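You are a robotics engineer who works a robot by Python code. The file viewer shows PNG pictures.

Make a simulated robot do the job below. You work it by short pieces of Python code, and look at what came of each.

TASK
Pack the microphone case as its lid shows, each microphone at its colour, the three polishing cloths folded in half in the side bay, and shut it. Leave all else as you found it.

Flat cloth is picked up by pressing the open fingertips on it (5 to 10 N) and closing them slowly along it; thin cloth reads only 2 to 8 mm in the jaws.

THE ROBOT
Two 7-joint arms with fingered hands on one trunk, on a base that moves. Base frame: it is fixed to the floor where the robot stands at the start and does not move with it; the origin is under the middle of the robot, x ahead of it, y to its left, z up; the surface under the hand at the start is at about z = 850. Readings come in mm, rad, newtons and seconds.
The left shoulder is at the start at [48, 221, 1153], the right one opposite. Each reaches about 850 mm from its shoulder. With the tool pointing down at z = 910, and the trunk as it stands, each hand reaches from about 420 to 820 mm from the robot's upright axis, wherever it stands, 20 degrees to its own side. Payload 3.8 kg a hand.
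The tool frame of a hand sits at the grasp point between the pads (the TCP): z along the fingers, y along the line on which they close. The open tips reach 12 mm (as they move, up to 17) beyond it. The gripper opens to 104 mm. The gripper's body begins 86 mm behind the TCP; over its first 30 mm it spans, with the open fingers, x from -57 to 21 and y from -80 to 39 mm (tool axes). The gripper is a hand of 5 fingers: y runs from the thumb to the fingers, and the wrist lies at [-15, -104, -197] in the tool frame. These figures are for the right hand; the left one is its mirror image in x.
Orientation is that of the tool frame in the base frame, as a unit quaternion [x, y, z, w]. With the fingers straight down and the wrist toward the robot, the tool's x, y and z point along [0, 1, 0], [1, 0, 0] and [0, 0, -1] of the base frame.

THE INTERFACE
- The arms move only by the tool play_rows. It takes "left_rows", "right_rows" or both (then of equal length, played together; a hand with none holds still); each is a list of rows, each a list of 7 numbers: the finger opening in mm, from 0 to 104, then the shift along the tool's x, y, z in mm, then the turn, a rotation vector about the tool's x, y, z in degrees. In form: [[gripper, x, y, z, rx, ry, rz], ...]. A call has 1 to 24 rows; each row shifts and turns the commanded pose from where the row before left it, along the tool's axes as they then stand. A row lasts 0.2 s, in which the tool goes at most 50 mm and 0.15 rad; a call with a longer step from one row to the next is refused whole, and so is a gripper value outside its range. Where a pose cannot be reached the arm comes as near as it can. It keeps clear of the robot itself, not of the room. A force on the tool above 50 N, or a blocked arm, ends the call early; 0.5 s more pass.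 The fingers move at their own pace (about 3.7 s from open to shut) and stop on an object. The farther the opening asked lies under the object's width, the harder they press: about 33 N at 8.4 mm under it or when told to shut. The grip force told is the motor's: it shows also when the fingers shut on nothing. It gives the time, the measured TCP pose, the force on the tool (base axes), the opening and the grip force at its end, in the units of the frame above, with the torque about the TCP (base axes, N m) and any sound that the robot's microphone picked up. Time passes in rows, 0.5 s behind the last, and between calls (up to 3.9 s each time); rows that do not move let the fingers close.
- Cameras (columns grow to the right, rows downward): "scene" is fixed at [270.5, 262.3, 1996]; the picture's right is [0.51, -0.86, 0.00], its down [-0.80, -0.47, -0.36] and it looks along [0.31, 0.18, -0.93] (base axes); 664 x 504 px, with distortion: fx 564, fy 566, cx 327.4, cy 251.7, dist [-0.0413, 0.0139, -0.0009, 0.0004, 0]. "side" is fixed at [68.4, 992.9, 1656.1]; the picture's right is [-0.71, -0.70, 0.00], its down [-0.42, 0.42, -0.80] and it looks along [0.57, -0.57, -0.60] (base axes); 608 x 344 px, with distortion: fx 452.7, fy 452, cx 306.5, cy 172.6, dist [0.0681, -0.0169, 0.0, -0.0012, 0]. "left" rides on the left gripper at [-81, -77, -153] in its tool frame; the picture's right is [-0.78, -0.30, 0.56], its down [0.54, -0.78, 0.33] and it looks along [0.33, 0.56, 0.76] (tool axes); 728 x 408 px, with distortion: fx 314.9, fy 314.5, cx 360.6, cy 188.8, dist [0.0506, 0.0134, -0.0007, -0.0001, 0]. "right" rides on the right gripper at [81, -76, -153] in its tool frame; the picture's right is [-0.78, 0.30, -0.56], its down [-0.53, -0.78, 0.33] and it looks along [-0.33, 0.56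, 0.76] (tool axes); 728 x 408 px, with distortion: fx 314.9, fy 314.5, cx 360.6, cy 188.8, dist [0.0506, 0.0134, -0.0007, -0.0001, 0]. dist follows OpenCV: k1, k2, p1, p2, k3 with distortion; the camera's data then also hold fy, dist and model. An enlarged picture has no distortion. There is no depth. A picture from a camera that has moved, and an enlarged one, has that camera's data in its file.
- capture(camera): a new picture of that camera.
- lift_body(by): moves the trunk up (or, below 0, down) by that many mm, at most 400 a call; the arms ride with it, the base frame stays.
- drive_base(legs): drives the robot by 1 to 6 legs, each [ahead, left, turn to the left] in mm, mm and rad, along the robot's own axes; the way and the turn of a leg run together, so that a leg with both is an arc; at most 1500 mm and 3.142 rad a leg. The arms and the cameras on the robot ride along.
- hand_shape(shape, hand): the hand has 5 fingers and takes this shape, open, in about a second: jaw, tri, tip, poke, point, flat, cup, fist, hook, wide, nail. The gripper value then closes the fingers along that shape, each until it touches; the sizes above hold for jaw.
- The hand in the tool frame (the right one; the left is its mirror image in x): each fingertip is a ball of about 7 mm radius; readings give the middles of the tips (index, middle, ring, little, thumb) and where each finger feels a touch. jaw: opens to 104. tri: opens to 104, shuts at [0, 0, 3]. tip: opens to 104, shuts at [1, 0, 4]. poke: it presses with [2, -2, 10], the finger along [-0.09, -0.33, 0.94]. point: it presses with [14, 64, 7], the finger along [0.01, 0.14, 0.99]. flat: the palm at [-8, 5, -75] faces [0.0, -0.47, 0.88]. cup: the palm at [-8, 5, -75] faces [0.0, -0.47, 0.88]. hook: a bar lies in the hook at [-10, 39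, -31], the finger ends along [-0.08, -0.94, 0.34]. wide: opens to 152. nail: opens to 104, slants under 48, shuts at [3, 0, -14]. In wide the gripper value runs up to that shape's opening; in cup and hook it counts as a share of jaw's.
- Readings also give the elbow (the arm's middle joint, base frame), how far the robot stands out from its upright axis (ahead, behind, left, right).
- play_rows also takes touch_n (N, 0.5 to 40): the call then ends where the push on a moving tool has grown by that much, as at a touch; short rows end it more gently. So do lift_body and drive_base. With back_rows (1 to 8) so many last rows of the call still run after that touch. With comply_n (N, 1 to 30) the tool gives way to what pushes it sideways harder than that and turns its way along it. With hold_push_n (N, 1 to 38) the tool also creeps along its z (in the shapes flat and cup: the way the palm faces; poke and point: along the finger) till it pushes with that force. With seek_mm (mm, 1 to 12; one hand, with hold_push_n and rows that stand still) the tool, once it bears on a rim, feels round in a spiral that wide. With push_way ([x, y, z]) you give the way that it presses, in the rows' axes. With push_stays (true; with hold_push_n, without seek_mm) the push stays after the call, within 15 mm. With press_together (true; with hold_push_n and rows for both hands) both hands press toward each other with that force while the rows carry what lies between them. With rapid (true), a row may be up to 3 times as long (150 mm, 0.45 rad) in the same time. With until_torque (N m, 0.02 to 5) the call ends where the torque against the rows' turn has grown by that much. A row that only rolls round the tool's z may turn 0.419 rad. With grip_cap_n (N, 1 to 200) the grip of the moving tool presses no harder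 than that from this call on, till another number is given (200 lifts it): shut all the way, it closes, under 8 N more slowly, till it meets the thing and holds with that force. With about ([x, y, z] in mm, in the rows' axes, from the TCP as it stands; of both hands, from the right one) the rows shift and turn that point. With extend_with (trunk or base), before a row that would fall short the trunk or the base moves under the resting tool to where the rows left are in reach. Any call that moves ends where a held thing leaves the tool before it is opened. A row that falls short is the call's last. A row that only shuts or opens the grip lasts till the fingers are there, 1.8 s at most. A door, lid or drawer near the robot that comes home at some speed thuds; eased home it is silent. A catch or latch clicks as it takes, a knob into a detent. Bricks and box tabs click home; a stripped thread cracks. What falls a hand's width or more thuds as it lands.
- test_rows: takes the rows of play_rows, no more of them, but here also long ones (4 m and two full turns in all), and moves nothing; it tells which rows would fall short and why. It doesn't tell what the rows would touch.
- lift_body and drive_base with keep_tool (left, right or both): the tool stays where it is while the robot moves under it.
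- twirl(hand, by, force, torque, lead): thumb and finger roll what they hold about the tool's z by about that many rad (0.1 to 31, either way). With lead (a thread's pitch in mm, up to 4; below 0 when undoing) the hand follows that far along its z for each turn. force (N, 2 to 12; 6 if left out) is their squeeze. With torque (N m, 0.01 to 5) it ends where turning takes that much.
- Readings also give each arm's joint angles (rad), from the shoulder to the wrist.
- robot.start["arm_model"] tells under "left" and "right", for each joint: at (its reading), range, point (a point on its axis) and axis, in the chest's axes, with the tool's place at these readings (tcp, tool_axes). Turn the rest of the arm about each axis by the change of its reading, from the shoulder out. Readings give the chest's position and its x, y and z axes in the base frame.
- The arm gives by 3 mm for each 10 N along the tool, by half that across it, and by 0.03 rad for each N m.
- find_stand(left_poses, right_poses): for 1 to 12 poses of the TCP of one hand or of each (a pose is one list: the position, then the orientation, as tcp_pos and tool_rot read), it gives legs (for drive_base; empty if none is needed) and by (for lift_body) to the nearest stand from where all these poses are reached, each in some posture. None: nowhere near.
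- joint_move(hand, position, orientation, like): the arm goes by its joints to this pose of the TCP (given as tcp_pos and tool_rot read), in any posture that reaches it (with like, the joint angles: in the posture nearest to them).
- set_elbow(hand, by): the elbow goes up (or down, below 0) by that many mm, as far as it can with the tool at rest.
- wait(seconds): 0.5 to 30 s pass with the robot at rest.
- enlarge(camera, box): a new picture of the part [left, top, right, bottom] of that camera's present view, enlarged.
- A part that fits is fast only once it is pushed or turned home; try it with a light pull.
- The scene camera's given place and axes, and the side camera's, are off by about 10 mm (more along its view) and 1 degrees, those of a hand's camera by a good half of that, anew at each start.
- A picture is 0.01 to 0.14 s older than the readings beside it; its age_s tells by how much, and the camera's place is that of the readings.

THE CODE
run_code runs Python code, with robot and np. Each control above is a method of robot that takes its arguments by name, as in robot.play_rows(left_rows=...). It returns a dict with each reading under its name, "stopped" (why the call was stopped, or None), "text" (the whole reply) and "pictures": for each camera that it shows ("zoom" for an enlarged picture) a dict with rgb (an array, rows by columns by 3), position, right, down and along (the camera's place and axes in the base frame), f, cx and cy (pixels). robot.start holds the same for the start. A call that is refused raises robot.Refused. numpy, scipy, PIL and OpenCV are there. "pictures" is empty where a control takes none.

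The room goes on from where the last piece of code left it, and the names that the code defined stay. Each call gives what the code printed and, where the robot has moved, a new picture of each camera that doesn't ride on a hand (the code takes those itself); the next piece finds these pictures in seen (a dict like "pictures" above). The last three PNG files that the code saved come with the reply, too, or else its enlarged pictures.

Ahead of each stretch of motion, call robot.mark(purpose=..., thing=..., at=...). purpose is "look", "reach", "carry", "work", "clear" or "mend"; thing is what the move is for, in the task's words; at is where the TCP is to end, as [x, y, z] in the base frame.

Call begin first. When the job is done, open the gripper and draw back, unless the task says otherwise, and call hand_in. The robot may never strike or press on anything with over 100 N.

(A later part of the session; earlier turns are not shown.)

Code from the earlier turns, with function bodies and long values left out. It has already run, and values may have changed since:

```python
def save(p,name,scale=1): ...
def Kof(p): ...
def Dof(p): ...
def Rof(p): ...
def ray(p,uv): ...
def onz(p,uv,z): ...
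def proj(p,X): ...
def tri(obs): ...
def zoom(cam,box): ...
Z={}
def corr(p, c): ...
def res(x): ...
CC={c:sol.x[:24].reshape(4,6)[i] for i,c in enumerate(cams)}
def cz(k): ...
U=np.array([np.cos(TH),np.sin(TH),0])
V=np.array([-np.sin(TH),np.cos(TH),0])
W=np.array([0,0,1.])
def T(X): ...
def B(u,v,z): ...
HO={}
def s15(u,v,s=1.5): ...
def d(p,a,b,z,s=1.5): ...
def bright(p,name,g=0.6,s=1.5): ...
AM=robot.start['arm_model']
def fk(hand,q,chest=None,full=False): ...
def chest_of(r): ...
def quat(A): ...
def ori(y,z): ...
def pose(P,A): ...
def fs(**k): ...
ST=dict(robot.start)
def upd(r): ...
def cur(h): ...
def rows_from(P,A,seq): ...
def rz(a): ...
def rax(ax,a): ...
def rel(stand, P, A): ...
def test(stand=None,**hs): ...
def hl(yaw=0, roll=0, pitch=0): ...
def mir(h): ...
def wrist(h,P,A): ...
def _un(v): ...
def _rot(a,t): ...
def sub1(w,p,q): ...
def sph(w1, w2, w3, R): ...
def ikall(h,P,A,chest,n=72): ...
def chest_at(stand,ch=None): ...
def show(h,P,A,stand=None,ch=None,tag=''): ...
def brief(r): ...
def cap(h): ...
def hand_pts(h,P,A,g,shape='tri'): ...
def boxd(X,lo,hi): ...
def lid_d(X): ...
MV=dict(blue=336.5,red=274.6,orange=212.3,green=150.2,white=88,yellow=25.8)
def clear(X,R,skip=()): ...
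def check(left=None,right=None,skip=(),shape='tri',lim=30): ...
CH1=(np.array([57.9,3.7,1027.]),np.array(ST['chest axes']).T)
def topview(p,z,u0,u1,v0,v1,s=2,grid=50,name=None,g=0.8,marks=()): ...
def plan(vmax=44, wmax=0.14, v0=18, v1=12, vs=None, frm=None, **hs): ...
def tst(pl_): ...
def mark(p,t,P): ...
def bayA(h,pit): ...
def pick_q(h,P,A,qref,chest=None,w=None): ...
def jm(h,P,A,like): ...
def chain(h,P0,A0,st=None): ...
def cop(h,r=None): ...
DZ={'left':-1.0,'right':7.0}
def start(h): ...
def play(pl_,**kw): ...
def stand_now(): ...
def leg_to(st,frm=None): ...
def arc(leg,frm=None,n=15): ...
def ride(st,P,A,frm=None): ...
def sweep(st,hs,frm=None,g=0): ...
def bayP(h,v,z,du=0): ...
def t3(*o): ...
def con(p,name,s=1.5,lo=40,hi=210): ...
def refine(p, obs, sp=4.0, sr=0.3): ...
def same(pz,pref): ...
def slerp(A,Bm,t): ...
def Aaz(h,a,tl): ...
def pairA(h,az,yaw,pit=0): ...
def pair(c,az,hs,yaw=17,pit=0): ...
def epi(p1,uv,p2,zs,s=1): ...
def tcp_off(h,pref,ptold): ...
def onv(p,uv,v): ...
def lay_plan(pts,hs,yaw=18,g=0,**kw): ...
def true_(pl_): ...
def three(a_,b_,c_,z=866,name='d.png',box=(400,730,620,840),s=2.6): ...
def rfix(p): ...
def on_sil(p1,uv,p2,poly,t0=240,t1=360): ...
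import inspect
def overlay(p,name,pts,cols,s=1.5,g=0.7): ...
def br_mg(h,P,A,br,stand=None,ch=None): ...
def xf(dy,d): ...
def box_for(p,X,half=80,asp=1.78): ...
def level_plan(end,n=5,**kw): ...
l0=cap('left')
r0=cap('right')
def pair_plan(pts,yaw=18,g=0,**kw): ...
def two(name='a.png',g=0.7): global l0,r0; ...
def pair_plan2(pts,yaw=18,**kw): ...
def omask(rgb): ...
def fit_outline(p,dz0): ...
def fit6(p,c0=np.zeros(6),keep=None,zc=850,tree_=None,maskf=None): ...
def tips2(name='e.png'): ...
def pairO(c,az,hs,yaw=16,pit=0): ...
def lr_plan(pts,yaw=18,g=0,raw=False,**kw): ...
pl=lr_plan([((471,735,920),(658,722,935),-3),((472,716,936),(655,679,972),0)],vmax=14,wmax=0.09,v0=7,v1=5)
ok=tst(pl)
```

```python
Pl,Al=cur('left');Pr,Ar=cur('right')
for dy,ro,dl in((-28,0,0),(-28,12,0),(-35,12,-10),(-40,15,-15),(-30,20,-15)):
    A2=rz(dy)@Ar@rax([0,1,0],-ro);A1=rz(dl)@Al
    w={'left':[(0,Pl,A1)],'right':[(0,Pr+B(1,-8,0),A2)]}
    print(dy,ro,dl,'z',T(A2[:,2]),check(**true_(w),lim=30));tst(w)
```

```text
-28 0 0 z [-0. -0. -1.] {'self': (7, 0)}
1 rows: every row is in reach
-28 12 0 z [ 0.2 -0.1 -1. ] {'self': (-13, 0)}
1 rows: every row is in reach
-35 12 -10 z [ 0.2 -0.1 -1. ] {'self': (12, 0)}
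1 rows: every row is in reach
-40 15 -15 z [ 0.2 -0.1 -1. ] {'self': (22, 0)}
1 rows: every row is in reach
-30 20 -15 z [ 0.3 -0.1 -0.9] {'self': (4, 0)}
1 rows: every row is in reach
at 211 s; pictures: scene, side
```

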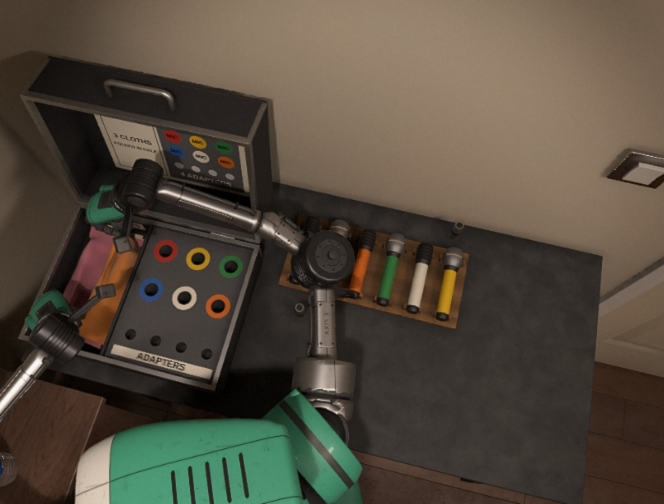

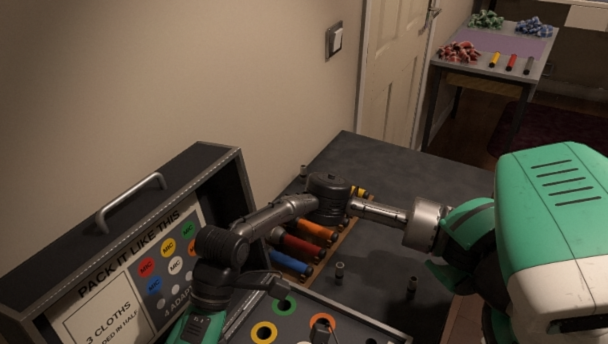

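```python
A2=rz(-40)@Ar@rax([0,1,0],-15);A1=rz(-15)@Al
pl=plan(vmax=14,wmax=0.11,v0=7,v1=5,left=[(0,Pl,rz(-12)@Al),(0,Pl,A1)],right=[(0,Pr+B(1,-3,0),rz(-22)@Ar@rax([0,1,0],-4)),(0,Pr+B(1,-6,0),A2)])
ok=tst(pl);c=check(**true_(pl),lim=30);print(c)
if ok and c.get('self',(99,))[0]>8:
    mark('mend','orange polishing cloth',pl['right'][-1][1]);r=play(pl);two();print(r['right_fingertips'],r['left_fingertips'])
    Z['sc_48']=zoom('scene',[60,195,200,365]);bright(Z['sc_48'],'c.png',0.6,2)
    Z['r0_48']=zoom('right',[150,150,470,400]);bright(Z['r0_48'],'b.png',0.7)
```

```text
8 rows: every row is in reach
{'self': (17, 4)}
t=213.0 stopped=None
 left: T=[473.  716.6 935. ] w=1.5 gf=13.6 F=[ 2.7 -0.8  0.3] q=[2.306, 0.463, -1.7, 1.772, 1.363, -1.293, 1.203] E=[  69.   725.6 1125. ]
 right: T=[655.7 673.3 980.5] w=8.7 gf=14.1 F=[-2.5 -0.  -0.5] q=[2.176, 0.735, -1.494, 1.646, 1.162, -1.581, 0.763] E=[ 650.   299.1 1086.1]
  err left [ 0.9  0.3 -0.3] 0.4
  err right [0.1 0.5 0.4] 0.2
["left joints allow a turn about the tool's z of: [2.443, -1.047]", "right joints allow a turn about the tool's z of: [1.745, -1.92]"]
[[3.5, 8.9, 2.7], [-8.0, -3.7, -58.4], [-24.4, -5.0, -64.8], [-36.5, -5.2, -71.0], [1.5, -6.5, 1.9]] [[-3.2, 3.0, 2.5], [8.2, -1.8, -58.4], [25.3, -3.9, -64.9], [36.9, -6.7, -70.4], [5.8, -7.1, 0.6]]
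at 213 s; pictures: scene, side, a.png, c.png, b.png
```

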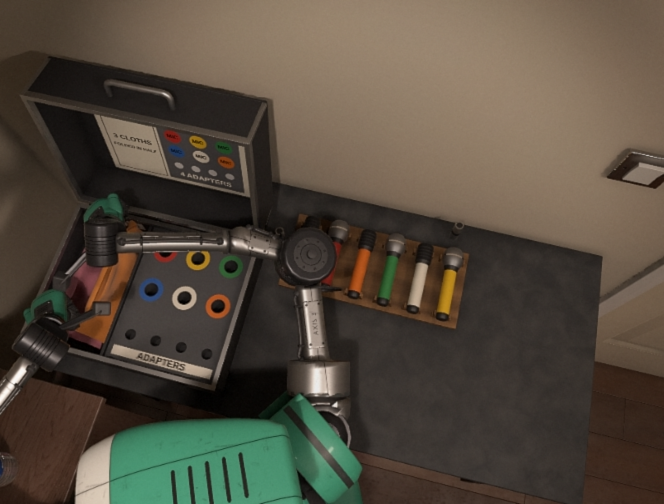

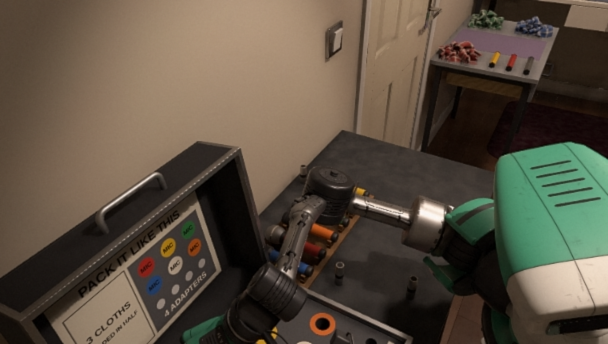

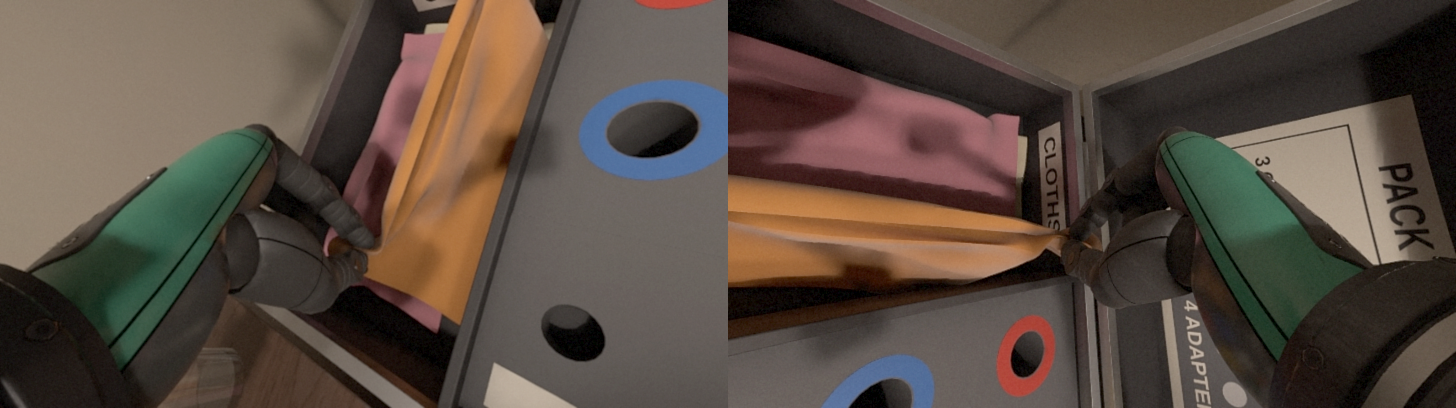

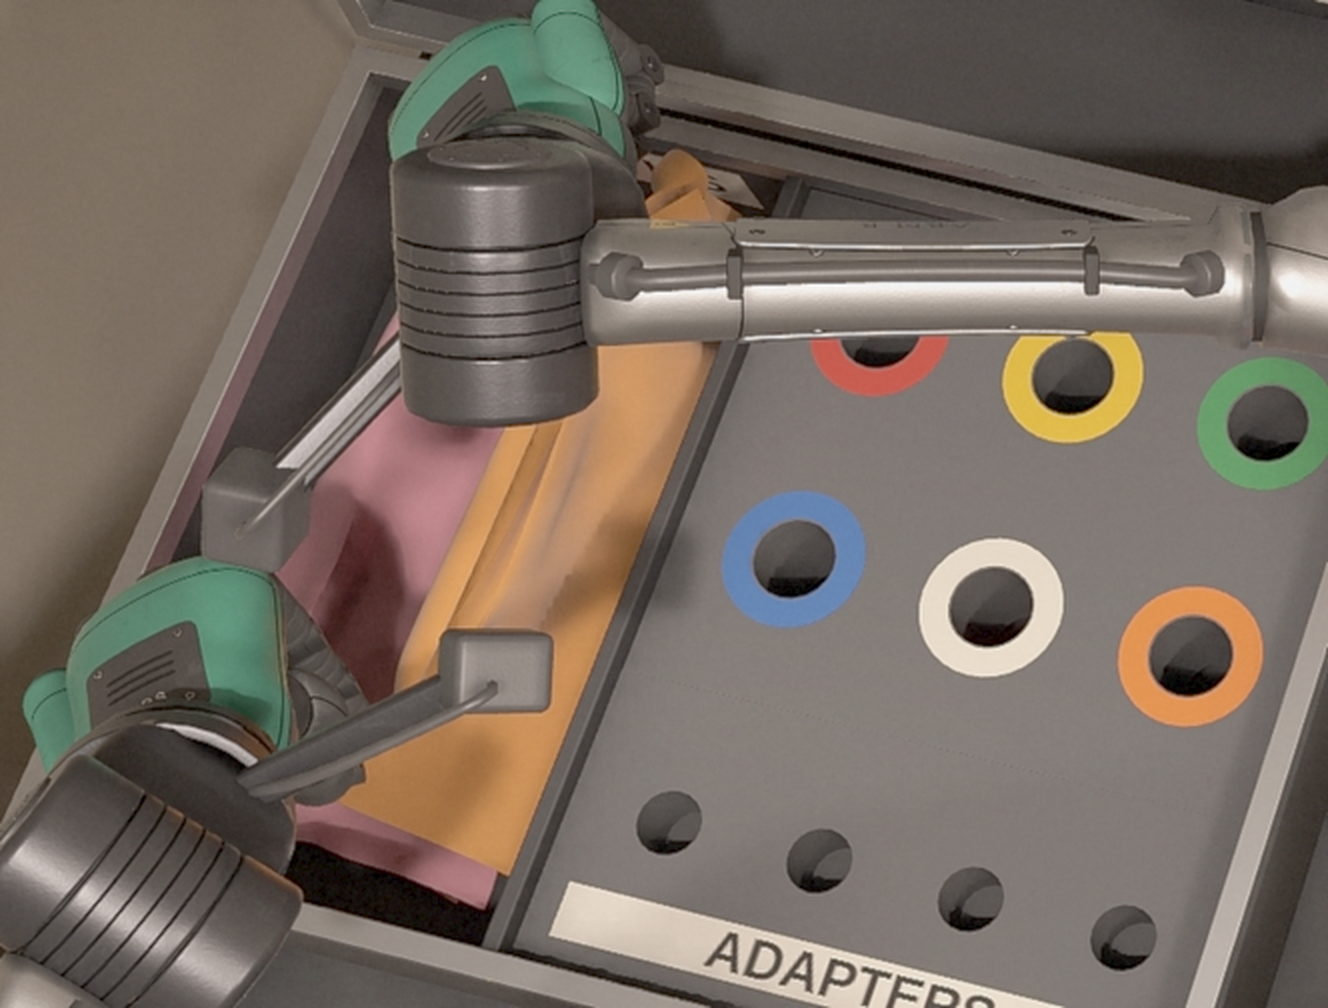

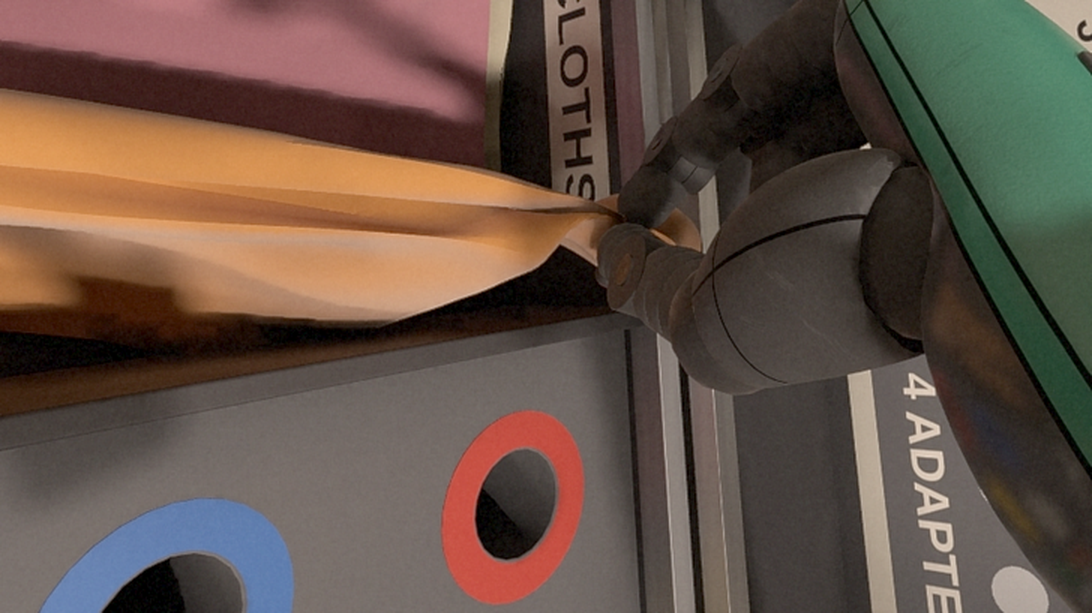

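```python
Pl,Al=cur('left');Pr,Ar=cur('right')
def Rr(dy,ro): return rz(dy)@Ar@rax([0,1,0],ro)
wl=[(0,B(474,716,933),Al),(0,B(474,722,931),Al),(0,B(473,738,920),Al),(0,B(472,752,906),Al),(0,B(472,760,895),rz(3)@Al)]
wr=[(0,B(652,673,957+7),Ar),(0,B(655,700,953+7),Ar),(0,B(656,724,936+7),Rr(2,2)),(0,B(657,746,913+7),Rr(5,5)),(0,B(658,760,897+7),Rr(8,8))]
pl=plan(vmax=12,wmax=0.1,v0=7,v1=5,left=wl,right=wr)
ok=tst(pl);c=check(**true_(pl),lim=30);print(c,[round(np.linalg.norm(a[1]+3*a[2][:,2]-b[1]-3*b[2][:,2]+W*8)) for a,b in zip(pl['left'],pl['right'])],np.linalg.norm(Pl+3*Al[:,2]-Pr-3*Ar[:,2]+W*8))
if ok and min(v[0] for v in c.values())>3:
    mark('carry','orange polishing cloth',pl['right'][-1][1]);r=play(pl);two();print(r['right_fingertips'],r['left_fingertips'])
    Z['sc_49']=zoom('scene',[10,190,230,380]);S=cz('sc_49')
    three(S,corr(l0,CC['left']),rfix(r0),z=876,name='d.png',box=(410,730,610,830),s=2.2)
    Z['r0_49']=zoom('right',[180,170,460,400]);bright(Z['r0_49'],'b.png',0.6)
```

```text
12 rows: every row is in reach
{'self': (12, 2), 'r:div': (26, 1), 'l:rimN': (17, 11), 'r:rimF': (15, 11), 'l:rimL': (8, 11), 'r:rimL': (9, 11), 'r:lid': (13, 11), 'l:floor': (29, 11), 'r:floor': (30, 11)} [189, 184, 184, 184, 184, 185, 185, 185, 185, 186, 186, 186] 192.21625402106048
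t=215.9 stopped=None
 left: T=[471.9 760.2 894.6] w=1.5 gf=14.3 F=[ 1.2 -0.3 -0.5] q=[2.217, 0.492, -1.751, 1.716, 1.274, -1.227, 1.192] E=[  64.3  734.3 1103.1]
 right: T=[657.6 760.3 903.4] w=8.7 gf=13.5 F=[-0.9 -0.3 -0.1] q=[1.988, 0.586, -1.491, 1.367, 1.157, -1.271, 0.639] E=[ 637.2  346.7 1048. ]
  err left [-0.1  0.2 -0.4] 0.2
  err right [-0.4  0.3 -0.6] 0.3
["left joints allow a turn about the tool's z of: [2.269, -1.222]", "right joints allow a turn about the tool's z of: [1.571, -1.222]"]
[[1.6, 8.8, 3.8], [-8.0, -3.7, -58.4], [-24.4, -5.0, -64.8], [-36.5, -5.2, -71.0], [1.5, -6.5, 1.9]] [[-3.2, 3.0, 2.5], [8.2, -1.8, -58.4], [25.3, -3.9, -64.9], [36.9, -6.7, -70.4], [5.8, -7.1, 0.6]]
at 216 s; pictures: scene, side, a.png, d.png, b.png
```

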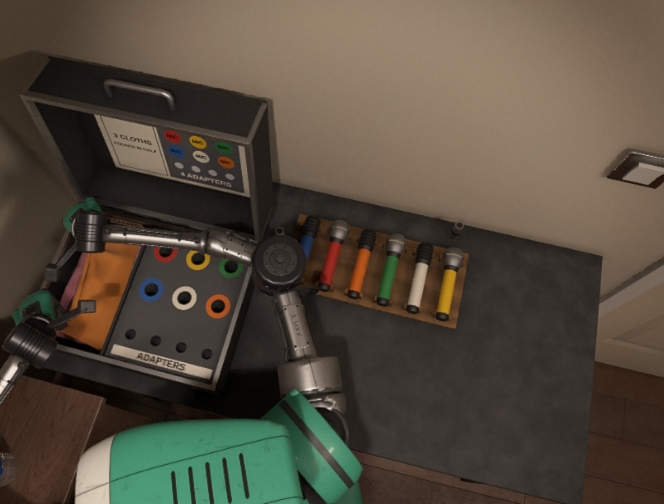

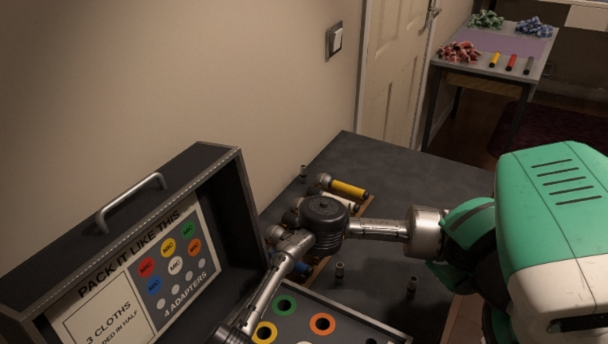

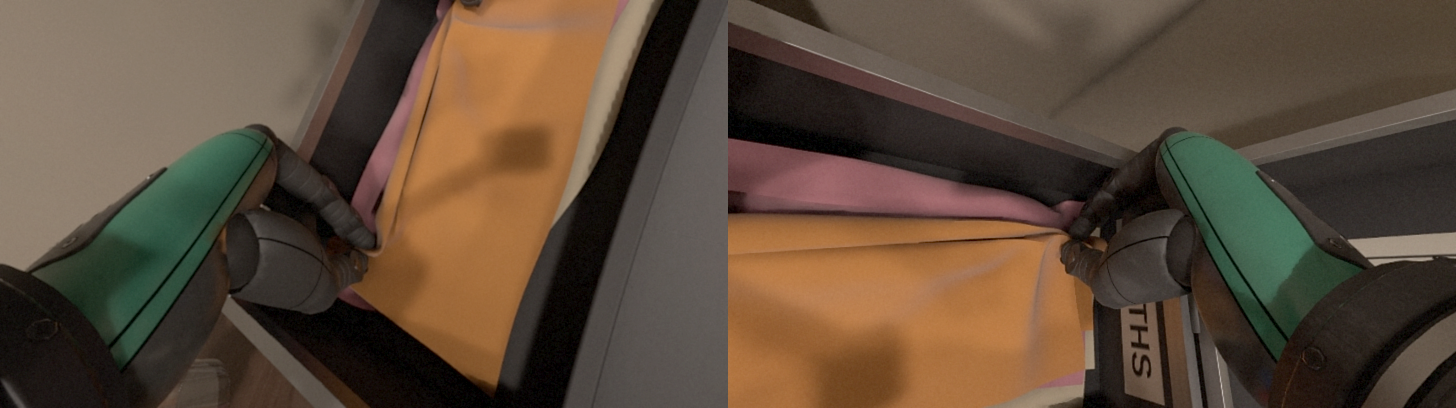

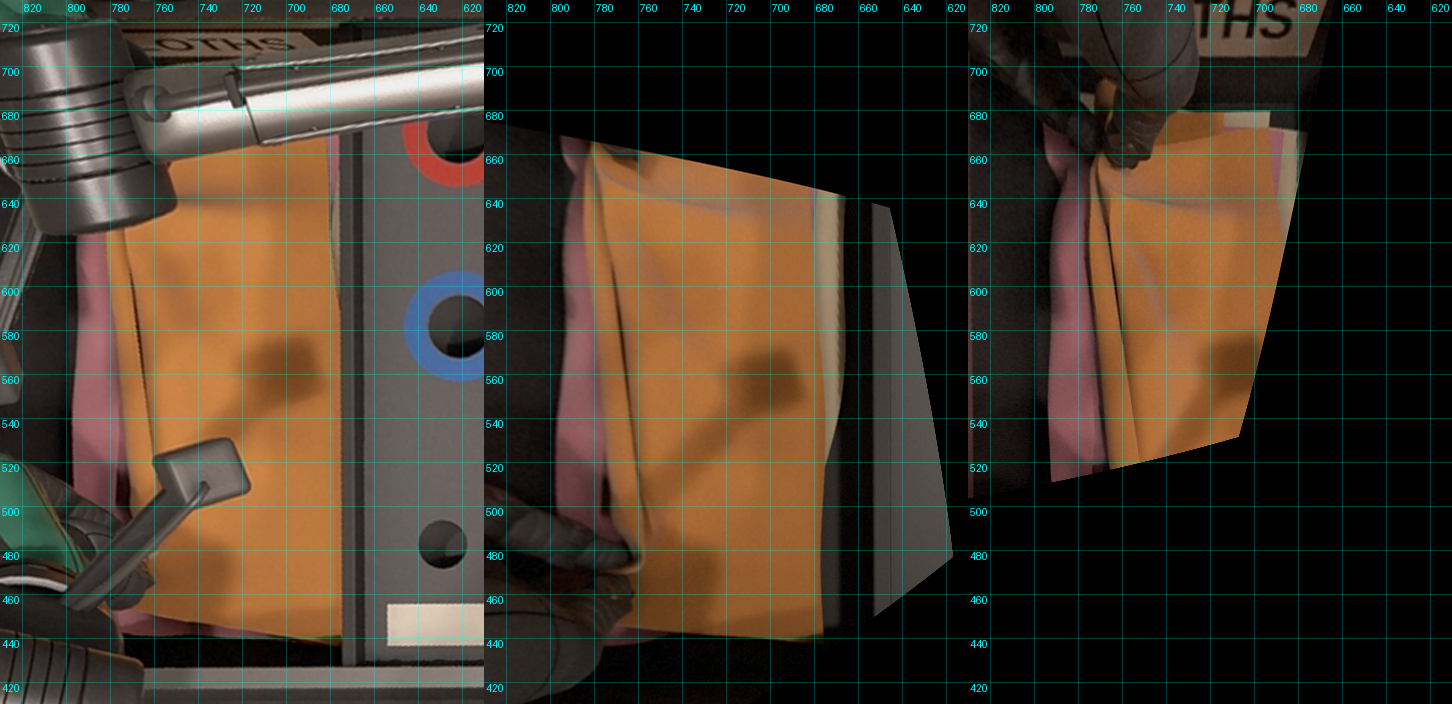

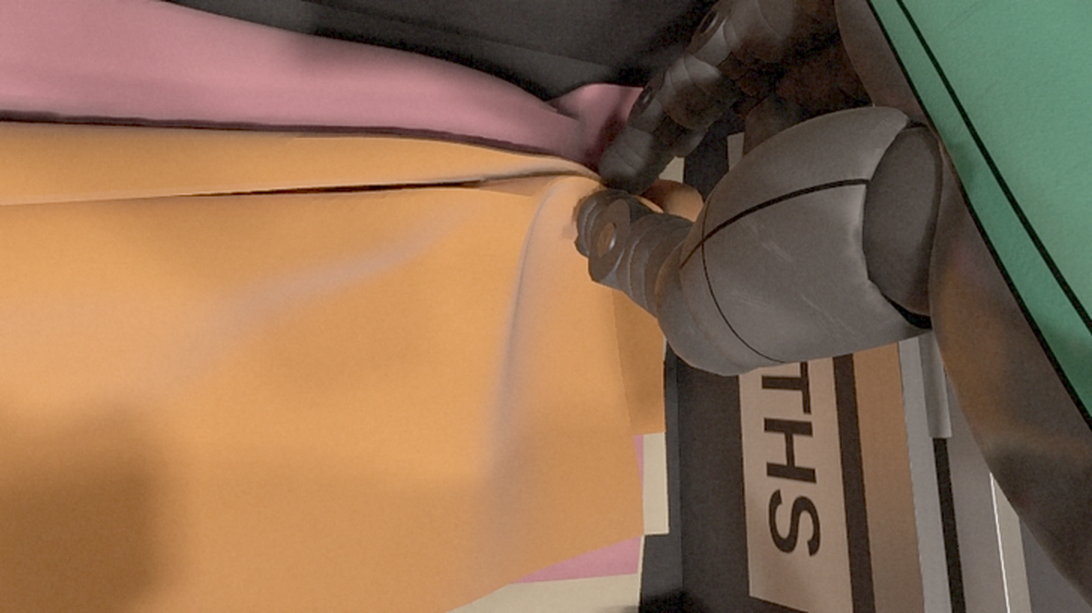

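```python
Pl,Al2=cur('left');Pr,Ar2=cur('right')
seq=[(0,0,-3),(8,-1,-3),(15,-3,-3),(18,-4,-2),(18,-5,5),(18,-6,17),(18,-8,35),(18,-12,57),(18,-18,77),(18,-24,90)]
w={'left':[(g,Pl+B(0,dv,dz),Al2) for g,dv,dz in seq],'right':[(g,Pr+B(-min(6,max(0,dz)*0.1),dv,dz),Ar2) for g,dv,dz in seq]}
print(check(**true_(w),lim=30));ok=tst(w)
if ok:
    mark('clear','orange polishing cloth',w['left'][-1][1]);r=play(w);two()
    Z['sc_50']=zoom('scene',[10,190,230,380]);S=cz('sc_50')
    three(S,corr(l0,CC['left']),rfix(r0),z=878,name='d.png',box=(410,730,610,830),s=2.2)
    Z['r0_50']=zoom('right',[100,170,420,408]);bright(Z['r0_50'],'b.png',0.6)
```

```text
{'l:rimL': (5, 0), 'l:rimN': (13, 3), 'l:floor': (24, 2), 'r:rimL': (7, 1), 'r:rimF': (12, 2), 'r:floor': (24, 2), 'r:lid': (11, 0), 'self': (24, 9)}
10 rows: every row is in reach
t=219.0 stopped=None
 left: T=[471.  735.7 984.7] w=18.2 gf=0.1 F=[-0.1 -0.3 -0.2] q=[2.36, 0.452, -1.653, 1.665, 1.436, -1.363, 1.133] E=[  68.3  718.7 1141. ]
 right: T=[652.  735.7 993.3] w=18.2 gf=0.0 F=[ 0.1 -0.1 -0.1] q=[2.136, 0.606, -1.436, 1.374, 1.265, -1.419, 0.578] E=[ 635.2  335.8 1085. ]
  err left [-0.9 -0.6  0.1] 0.2
  err right [ 0.5 -0.6 -0.1] 0.3
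["left joints allow a turn about the tool's z of: [2.269, -1.222]", "right joints allow a turn about the tool's z of: [1.571, -1.222]"]
at 219 s; pictures: scene, side, a.png, d.png, b.png
```

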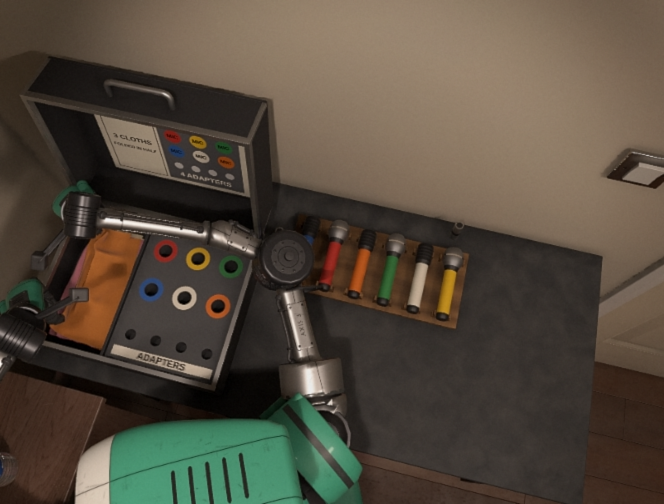

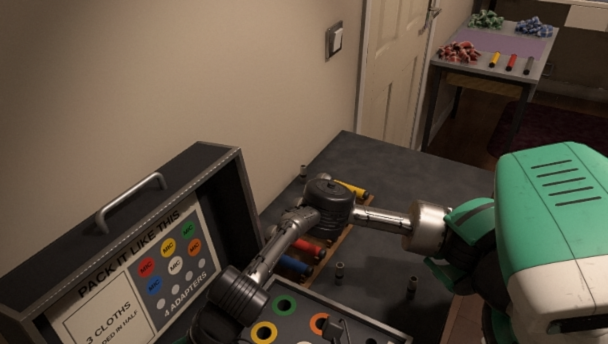

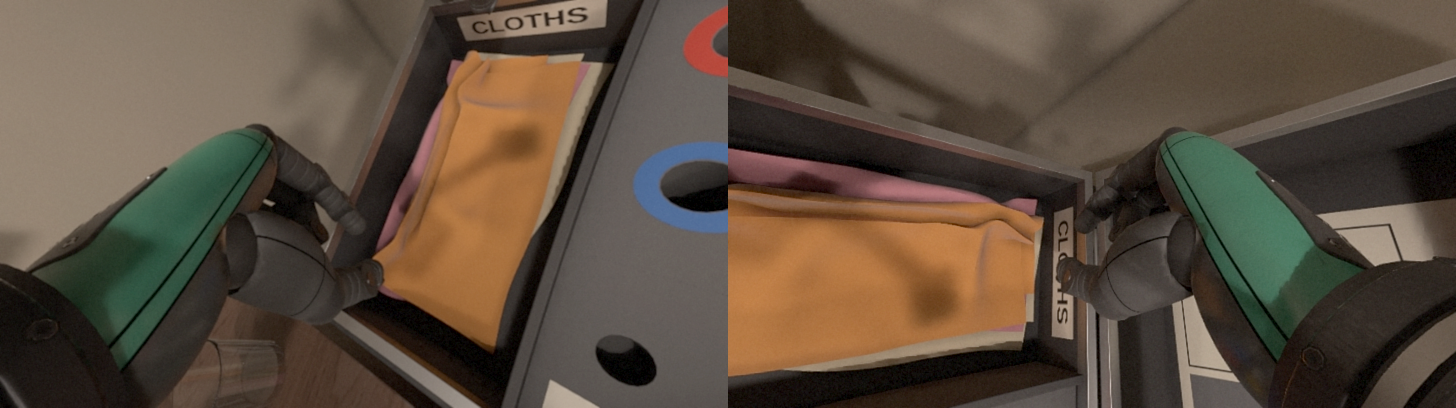

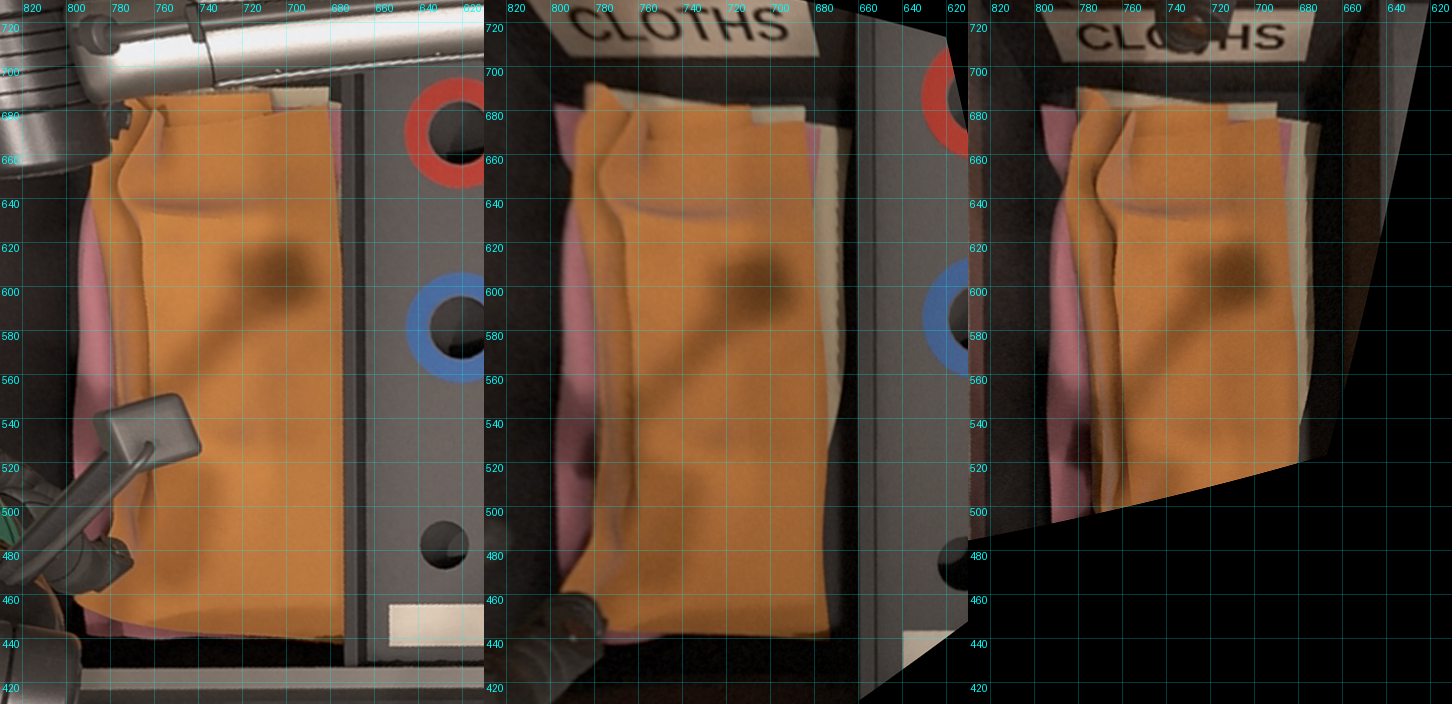

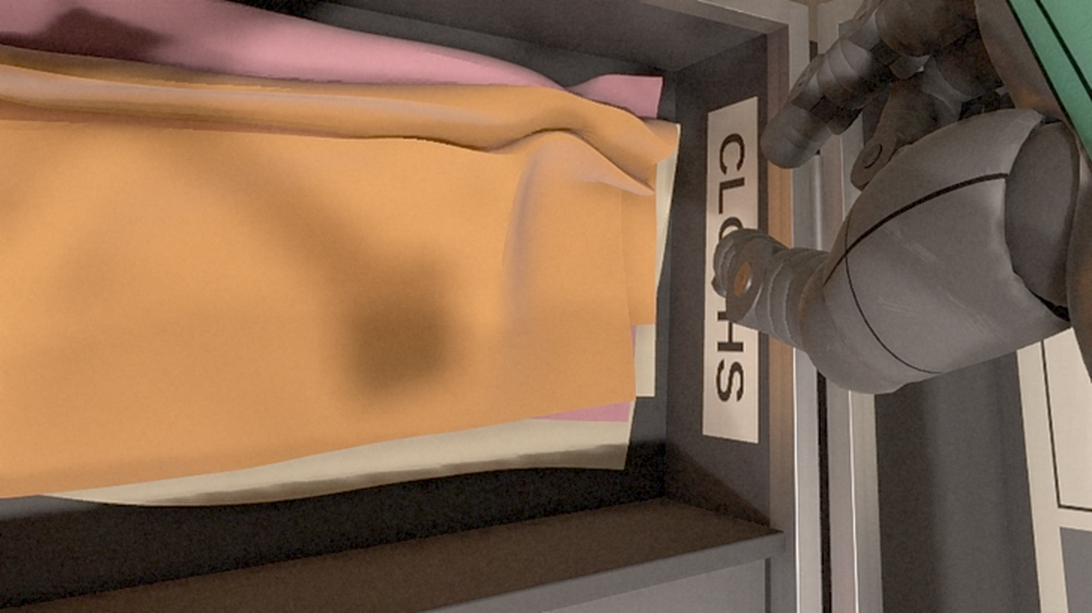

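```python
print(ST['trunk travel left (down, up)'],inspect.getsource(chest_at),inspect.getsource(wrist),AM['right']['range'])
def Apick(h,roll=0,tilt=8):
    s=1 if h=='left' else -1
    return rax(U,-s*roll)@rax(V,tilt)@ori(s*V,-W)
def Ains(h,psi,tilt=8): return rz(psi)@rax(V,-90)@Apick(h,0,tilt)
for h in('left','right'): print(h,T(Apick(h,15)[:,2]),T(Apick(h,0)[:,0]),T(Ains(h,0)[:,2]),T(Ains(h,0)[:,1]),T(wrist(h,B(762,0,873),Apick(h,15))))
def best(h,P,A,stand,ch=None,n=36):
    d_,o=ikall(h,P,A,chest_at(stand,ch or CH1),n);out=[]
    for sg in(-1,1):
        oo=[x for x in o if x[1][5]*sg>0 and x[2][2]>960]
        out.append(max(oo,key=lambda x:x[0]) if oo else None)
    return d_,out
import time
t0=time.time()
def table(h,stand,psis):
    print('==',h,stand)
    for c,v in MV.items():
        s=f'{c:7s}'
        for ro in(0,15):
            d_,o=best(h,B(762,v,873),Apick(h,ro),stand);s+=f' pick r{ro} d={d_:.0f} '+' '.join('   -   ' if x is None else f'{x[0]:.2f}/{x[1][6]:+.1f}' for x in o)
        s+=' || '
        for ps in psis:
            d_,o=best(h,B(*HO[c],975),Ains(h,ps),stand);s+=f' {ps}:d{d_:.0f} '+' '.join('-' if x is None else f'{x[0]:.2f}/{x[1][6]:+.1f}' for x in o)
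        print(s)
table('right',(165,280,12),(45,70,90,110));table('left',(165,120,0),(-30,0,30,50));print(time.time()-t0)
```

```text
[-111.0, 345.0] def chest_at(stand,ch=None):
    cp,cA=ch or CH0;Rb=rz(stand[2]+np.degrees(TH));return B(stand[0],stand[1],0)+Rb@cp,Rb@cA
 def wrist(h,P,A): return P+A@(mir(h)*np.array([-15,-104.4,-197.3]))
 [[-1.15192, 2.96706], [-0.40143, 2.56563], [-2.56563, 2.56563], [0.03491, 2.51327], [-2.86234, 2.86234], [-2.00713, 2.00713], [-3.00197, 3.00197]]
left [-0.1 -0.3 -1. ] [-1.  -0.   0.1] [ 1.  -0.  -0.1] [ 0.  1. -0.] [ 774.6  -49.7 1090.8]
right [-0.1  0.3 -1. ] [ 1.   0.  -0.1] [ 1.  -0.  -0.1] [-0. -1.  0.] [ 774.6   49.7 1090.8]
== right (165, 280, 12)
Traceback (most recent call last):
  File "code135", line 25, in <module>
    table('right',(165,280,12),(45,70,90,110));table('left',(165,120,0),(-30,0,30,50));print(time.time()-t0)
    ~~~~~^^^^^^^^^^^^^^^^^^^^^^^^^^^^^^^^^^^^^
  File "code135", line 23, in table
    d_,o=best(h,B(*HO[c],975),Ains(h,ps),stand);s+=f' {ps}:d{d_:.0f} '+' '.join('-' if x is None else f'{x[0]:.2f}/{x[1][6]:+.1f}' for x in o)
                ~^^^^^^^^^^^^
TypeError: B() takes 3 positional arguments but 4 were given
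at 219 s; pictures: none, as the robot has not moved
```

```python
print(HO)
HT={k:T(v)[:2] if abs(T(v)[0]-{'red':658}.get(k,T(v)[0]))<5 and abs(T(HO['red'])[0]-658)<5 else np.array(v[:2]) for k,v in HO.items()};print(HT)
def table(h,stand,psis):
    print('==',h,stand)
    for c,v in MV.items():
        s=f'{c:7s}'
        for ro in(0,15):
            d_,o=best(h,B(762,v,873),Apick(h,ro),stand);s+=f' r{ro} d={d_:.0f} '+' '.join('   -   ' if x is None else f'{x[0]:.2f}/{x[1][6]:+.1f}' for x in o)
        s+=' || '
        for ps in psis:
            d_,o=best(h,B(*HT[c],975),Ains(h,ps),stand);s+=f' [{ps}]d{d_:.0f} '+' '.join('-' if x is None else f'{x[0]:.2f}/{x[1][6]:+.1f}' for x in o)
        print(s)
t0=time.time()
table('right',(165,280,12),(45,70,90,110));table('left',(165,120,0),(-30,0,30,50));print(time.time()-t0)
```

```text
{'red': array([468.2, 762. , 915.4]), 'yellow': array([487.8, 694.5, 915.4]), 'green': array([507.4, 626.6, 915.4]), 'blue': array([386.1, 738.3, 915.4]), 'white': array([405.7, 671. , 915.4]), 'orange': array([425.2, 602.8, 915.4]), 'h1': array([292.3, 719.8, 915.4]), 'h2': array([306.7, 669.1, 915.4]), 'h3': array([321.2, 619. , 915.4]), 'h4': array([335.9, 568.8, 915.4])}
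{'red': array([658. , 605.7]), 'yellow': array([658.4, 535.4]), 'green': array([658.8, 464.7]), 'blue': array([572.5, 605.3]), 'white': array([573.1, 535.2]), 'orange': array([573.2, 464.3]), 'h1': array([477.3, 613. ]), 'h2': array([477.3, 560.3]), 'h3': array([477.6, 508.2]), 'h4': array([478.1, 455.9])}
== right (165, 280, 12)
blue    r0 d=591 0.11/+2.4 0.11/-0.8 r15 d=563 0.25/+2.4 0.25/-0.7 ||  [45]d456 0.02/-2.8 0.02/+0.4 [70]d383 0.28/-2.7 0.23/+0.6 [90]d361 0.41/-2.5 - [110]d381 0.49/-2.5 0.17/+1.3
red     r0 d=556 0.15/+2.4 0.15/-0.7 r15 d=532 0.29/+2.5 0.29/-0.7 ||  [45]d475 0.13/-2.9 0.15/+0.3 [70]d415 0.35/-2.6 0.20/+0.6 [90]d408 0.42/-2.5 - [110]d440 0.53/-2.3 0.38/+1.1
orange  r0 d=527 0.17/+2.4 0.17/-0.7 r15 d=508 0.29/+2.4 0.29/-0.7 ||  [45]d317 0.17/-2.3 0.17/+0.9 [70]d251 0.00/-2.9 0.00/+0.9 [90]d245 - - [110]d286 0.13/-2.9 0.13/+0.9
green   r0 d=503 0.15/+2.4 0.15/-0.7 r15 d=490 0.23/+2.4 0.23/-0.8 ||  [45]d343 0.28/-2.5 0.28/+0.7 [70]d297 0.17/-2.3 0.03/+1.0 [90]d310 0.22/-2.6 0.01/+1.0 [110]d361 0.41/+2.4 0.41/+0.9
white   r0 d=485 0.18/+2.3 0.18/-0.8 r15 d=479 0.22/+2.3 0.22/-0.9 ||  [45]d387 0.11/-2.5 0.11/+0.7 [70]d317 0.24/-2.5 0.23/+0.7 [90]d301 0.18/-2.3 - [110]d330 0.29/-2.4 0.23/+1.0
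yellow  r0 d=476 0.19/+2.3 0.19/-0.9 r15 d=477 0.30/+2.1 0.30/-1.0 ||  [45]d409 0.25/-2.6 0.25/+0.6 [70]d354 0.39/-2.6 0.16/+0.9 [90]d355 0.35/-2.6 - [110]d396 0.46/-2.5 0.43/+0.9
== left (165, 120, 0)
blue    r0 d=529 0.18/+2.2 0.18/-0.9 r15 d=522 0.30/+2.1 0.30/-1.0 ||  [-30]d284 0.12/-1.0 0.12/+2.1 [0]d195 - - [30]d207 - - [50]d269 0.02/-2.2 0.02/+0.9
red     r0 d=545 0.21/+2.3 0.21/-0.9 r15 d=533 0.33/+2.2 0.33/-0.9 ||  [-30]d322 0.26/+2.5 0.26/+0.8 [0]d255 0.02/-2.9 - [30]d289 0.14/-2.6 0.14/+0.6 [50]d354 0.03/-2.3 0.03/+0.8
orange  r0 d=568 0.19/+2.3 0.19/-0.9 r15 d=550 0.31/+2.3 0.31/-0.9 ||  [-30]d158 - - [0]d119 - - [30]d207 - - [50]d285 - -
green   r0 d=597 0.11/+2.2 0.11/-0.9 r15 d=574 0.27/+2.3 0.27/-0.8 ||  [-30]d219 - - [0]d203 - - [30]d289 - - [50]d366 - -
white   r0 d=630    -       -    r15 d=603 0.17/+2.3 0.17/-0.9 ||  [-30]d220 - - [0]d146 - - [30]d195 - - [50]d268 - -
yellow  r0 d=668    -       -    r15 d=637    -       -    ||  [-30]d266 0.06/+2.7 0.06/+0.4 [0]d220 - - [30]d280 0.06/-2.3 0.06/+0.8 [50]d353 - -
2.783364772796631
at 219 s; pictures: none, as the robot has not moved
```

```python
ROLL={'red':17,'blue':25,'yellow':15,'white':15,'green':15,'orange':15}
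def sols(h,P,A,stand,ch=None,n=36,sg=1,q7=(-3,3)):
    d_,o=ikall(h,P,A,chest_at(stand,ch or CH1),n)
    return [x for x in o if x[1][5]*sg>0 and x[2][2]>975 and q7[0]<x[1][6]<q7[1] and x[1][0]>0.8 and x[1][2]<0]
def mg(o): return max([x[0] for x in o]) if o else -1
res=[]
t0=time.time()
for u in(120,145,170):
  for v in(220,260,300):
    for th in(0,12,24):
        st=(u,v,th);row={}
        for c in ROLL:
            mp=mg(sols('right',B(762,MV[c],873),Apick('right',ROLL[c]),st,n=24))
            mi=max((mg(sols('right',B(*HT[c],975),Ains('right',ps),st,n=24)),ps) for ps in(45,60,75))
            row[c]=(round(mp,2),round(mi[0],2),mi[1])
        res.append((st,row))
        print(st,' '.join(f'{c[0]}:{a:.2f},{b:.2f},{p}' for c,(a,b,p) in row.items()))
print(time.time()-t0)
```

```text
(120, 220, 0) r:-1.00,0.01,75 b:-1.00,0.03,75 y:0.29,0.08,60 w:0.29,0.08,75 g:0.24,0.18,45 o:0.12,0.21,60
(120, 220, 12) r:0.22,0.14,75 b:0.25,0.15,75 y:0.20,0.22,60 w:0.20,0.21,60 g:0.25,0.34,45 o:0.26,0.31,60
(120, 220, 24) r:0.24,0.26,60 b:0.28,0.28,75 y:0.16,0.31,45 w:0.17,0.36,60 g:0.17,0.28,45 o:0.17,0.19,45
(120, 260, 0) r:-1.00,0.04,60 b:-1.00,0.09,75 y:0.27,0.18,60 w:0.30,0.14,60 g:0.28,0.23,45 o:0.21,0.23,60
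(120, 260, 12) r:0.27,0.23,60 b:0.33,0.19,75 y:0.21,0.30,60 w:0.20,0.31,60 g:0.22,0.36,45 o:0.27,0.21,45
(120, 260, 24) r:0.19,0.31,45 b:0.29,0.34,60 y:0.12,0.31,45 w:0.17,0.29,60 g:0.17,0.28,45 o:0.17,0.13,45
(120, 300, 0) r:0.20,0.11,60 b:-1.00,0.10,60 y:0.25,0.20,60 w:0.28,0.23,60 g:0.30,0.30,45 o:0.26,0.25,45
(120, 300, 12) r:0.29,0.23,60 b:0.31,0.24,60 y:0.21,0.36,45 w:0.20,0.31,60 g:0.20,0.33,45 o:0.24,0.20,45
(120, 300, 24) r:0.20,0.30,45 b:0.30,0.36,60 y:0.03,0.28,45 w:0.16,0.18,45 g:0.17,0.18,45 o:0.17,0.06,45
(145, 220, 0) r:-1.00,0.00,75 b:-1.00,0.01,75 y:0.25,0.09,60 w:0.29,0.11,75 g:0.29,0.18,60 o:0.22,0.18,60
(145, 220, 12) r:0.28,0.15,75 b:0.33,0.16,75 y:0.21,0.25,60 w:0.21,0.23,75 g:0.22,0.31,45 o:0.28,0.31,60
(145, 220, 24) r:0.21,0.29,60 b:0.30,0.26,75 y:0.09,0.30,60 w:0.18,0.31,60 g:0.19,0.25,45 o:0.19,0.16,45
(145, 260, 0) r:0.21,0.04,75 b:0.08,0.07,75 y:0.24,0.18,60 w:0.27,0.16,60 g:0.31,0.23,60 o:0.27,0.28,60
(145, 260, 12) r:0.30,0.21,60 b:0.32,0.17,60 y:0.21,0.27,60 w:0.21,0.27,60 g:0.21,0.33,45 o:0.24,0.17,60
(145, 260, 24) r:0.21,0.32,60 b:0.32,0.30,60 y:-1.00,0.29,45 w:0.14,0.27,60 g:0.18,0.23,45 o:0.19,0.11,45
(145, 300, 0) r:0.27,0.09,60 b:0.24,0.10,75 y:0.24,0.19,45 w:0.24,0.20,60 g:0.28,0.32,45 o:0.30,0.21,45
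(145, 300, 12) r:0.26,0.25,60 b:0.31,0.21,60 y:0.21,0.33,45 w:0.21,0.28,60 g:0.21,0.31,45 o:0.21,0.15,45
(145, 300, 24) r:0.22,0.28,60 b:0.33,0.31,60 y:-1.00,0.23,45 w:0.03,0.15,45 g:0.18,0.14,45 o:0.19,0.04,45
(170, 220, 0) r:0.14,-1.00,75 b:0.01,-1.00,75 y:0.25,0.11,60 w:0.27,0.12,75 g:0.32,0.21,60 o:0.28,0.20,60
(170, 220, 12) r:0.31,0.14,60 b:0.34,0.13,75 y:0.23,0.26,60 w:0.23,0.20,60 g:0.22,0.27,45 o:0.26,0.29,60
(170, 220, 24) r:0.23,0.31,60 b:0.34,0.25,75 y:-1.00,0.31,60 w:0.15,0.27,60 g:0.20,0.23,60 o:0.21,0.14,45
(170, 260, 0) r:0.28,0.06,75 b:0.23,0.06,75 y:0.25,0.16,60 w:0.24,0.13,75 g:0.29,0.24,45 o:0.32,0.24,60
(170, 260, 12) r:0.28,0.18,60 b:0.32,0.21,75 y:0.22,0.26,60 w:0.23,0.23,60 g:0.23,0.27,45 o:0.22,0.14,60
(170, 260, 24) r:0.24,0.32,60 b:0.35,0.25,60 y:-1.00,0.29,60 w:0.04,0.24,60 g:0.20,0.18,45 o:0.21,0.09,45
(170, 300, 0) r:0.32,0.11,60 b:0.32,0.14,75 y:0.25,0.20,60 w:0.25,0.20,60 g:0.25,0.29,45 o:0.30,0.17,45
(170, 300, 12) r:0.24,0.28,60 b:0.34,0.22,60 y:0.22,0.28,45 w:0.22,0.25,60 g:0.23,0.27,45 o:0.23,0.11,45
(170, 300, 24) r:0.24,0.31,60 b:0.35,0.26,60 y:-1.00,0.21,45 w:-1.00,0.13,45 g:0.10,0.10,45 o:0.20,0.03,45
17.048790454864502
at 219 s; pictures: none, as the robot has not moved
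```

```python
Z['l0_50']=zoom('left',[380,20,640,250]);bright(Z['l0_50'],'a.png',0.7)
Z['l0_51']=zoom('left',[330,190,560,370]);bright(Z['l0_51'],'b.png',0.6)
Z['sc_51']=zoom('scene',[40,215,170,360]);bright(Z['sc_51'],'c.png',0.7,2)
```

```text
at 219 s; pictures: a.png, b.png, c.png
```

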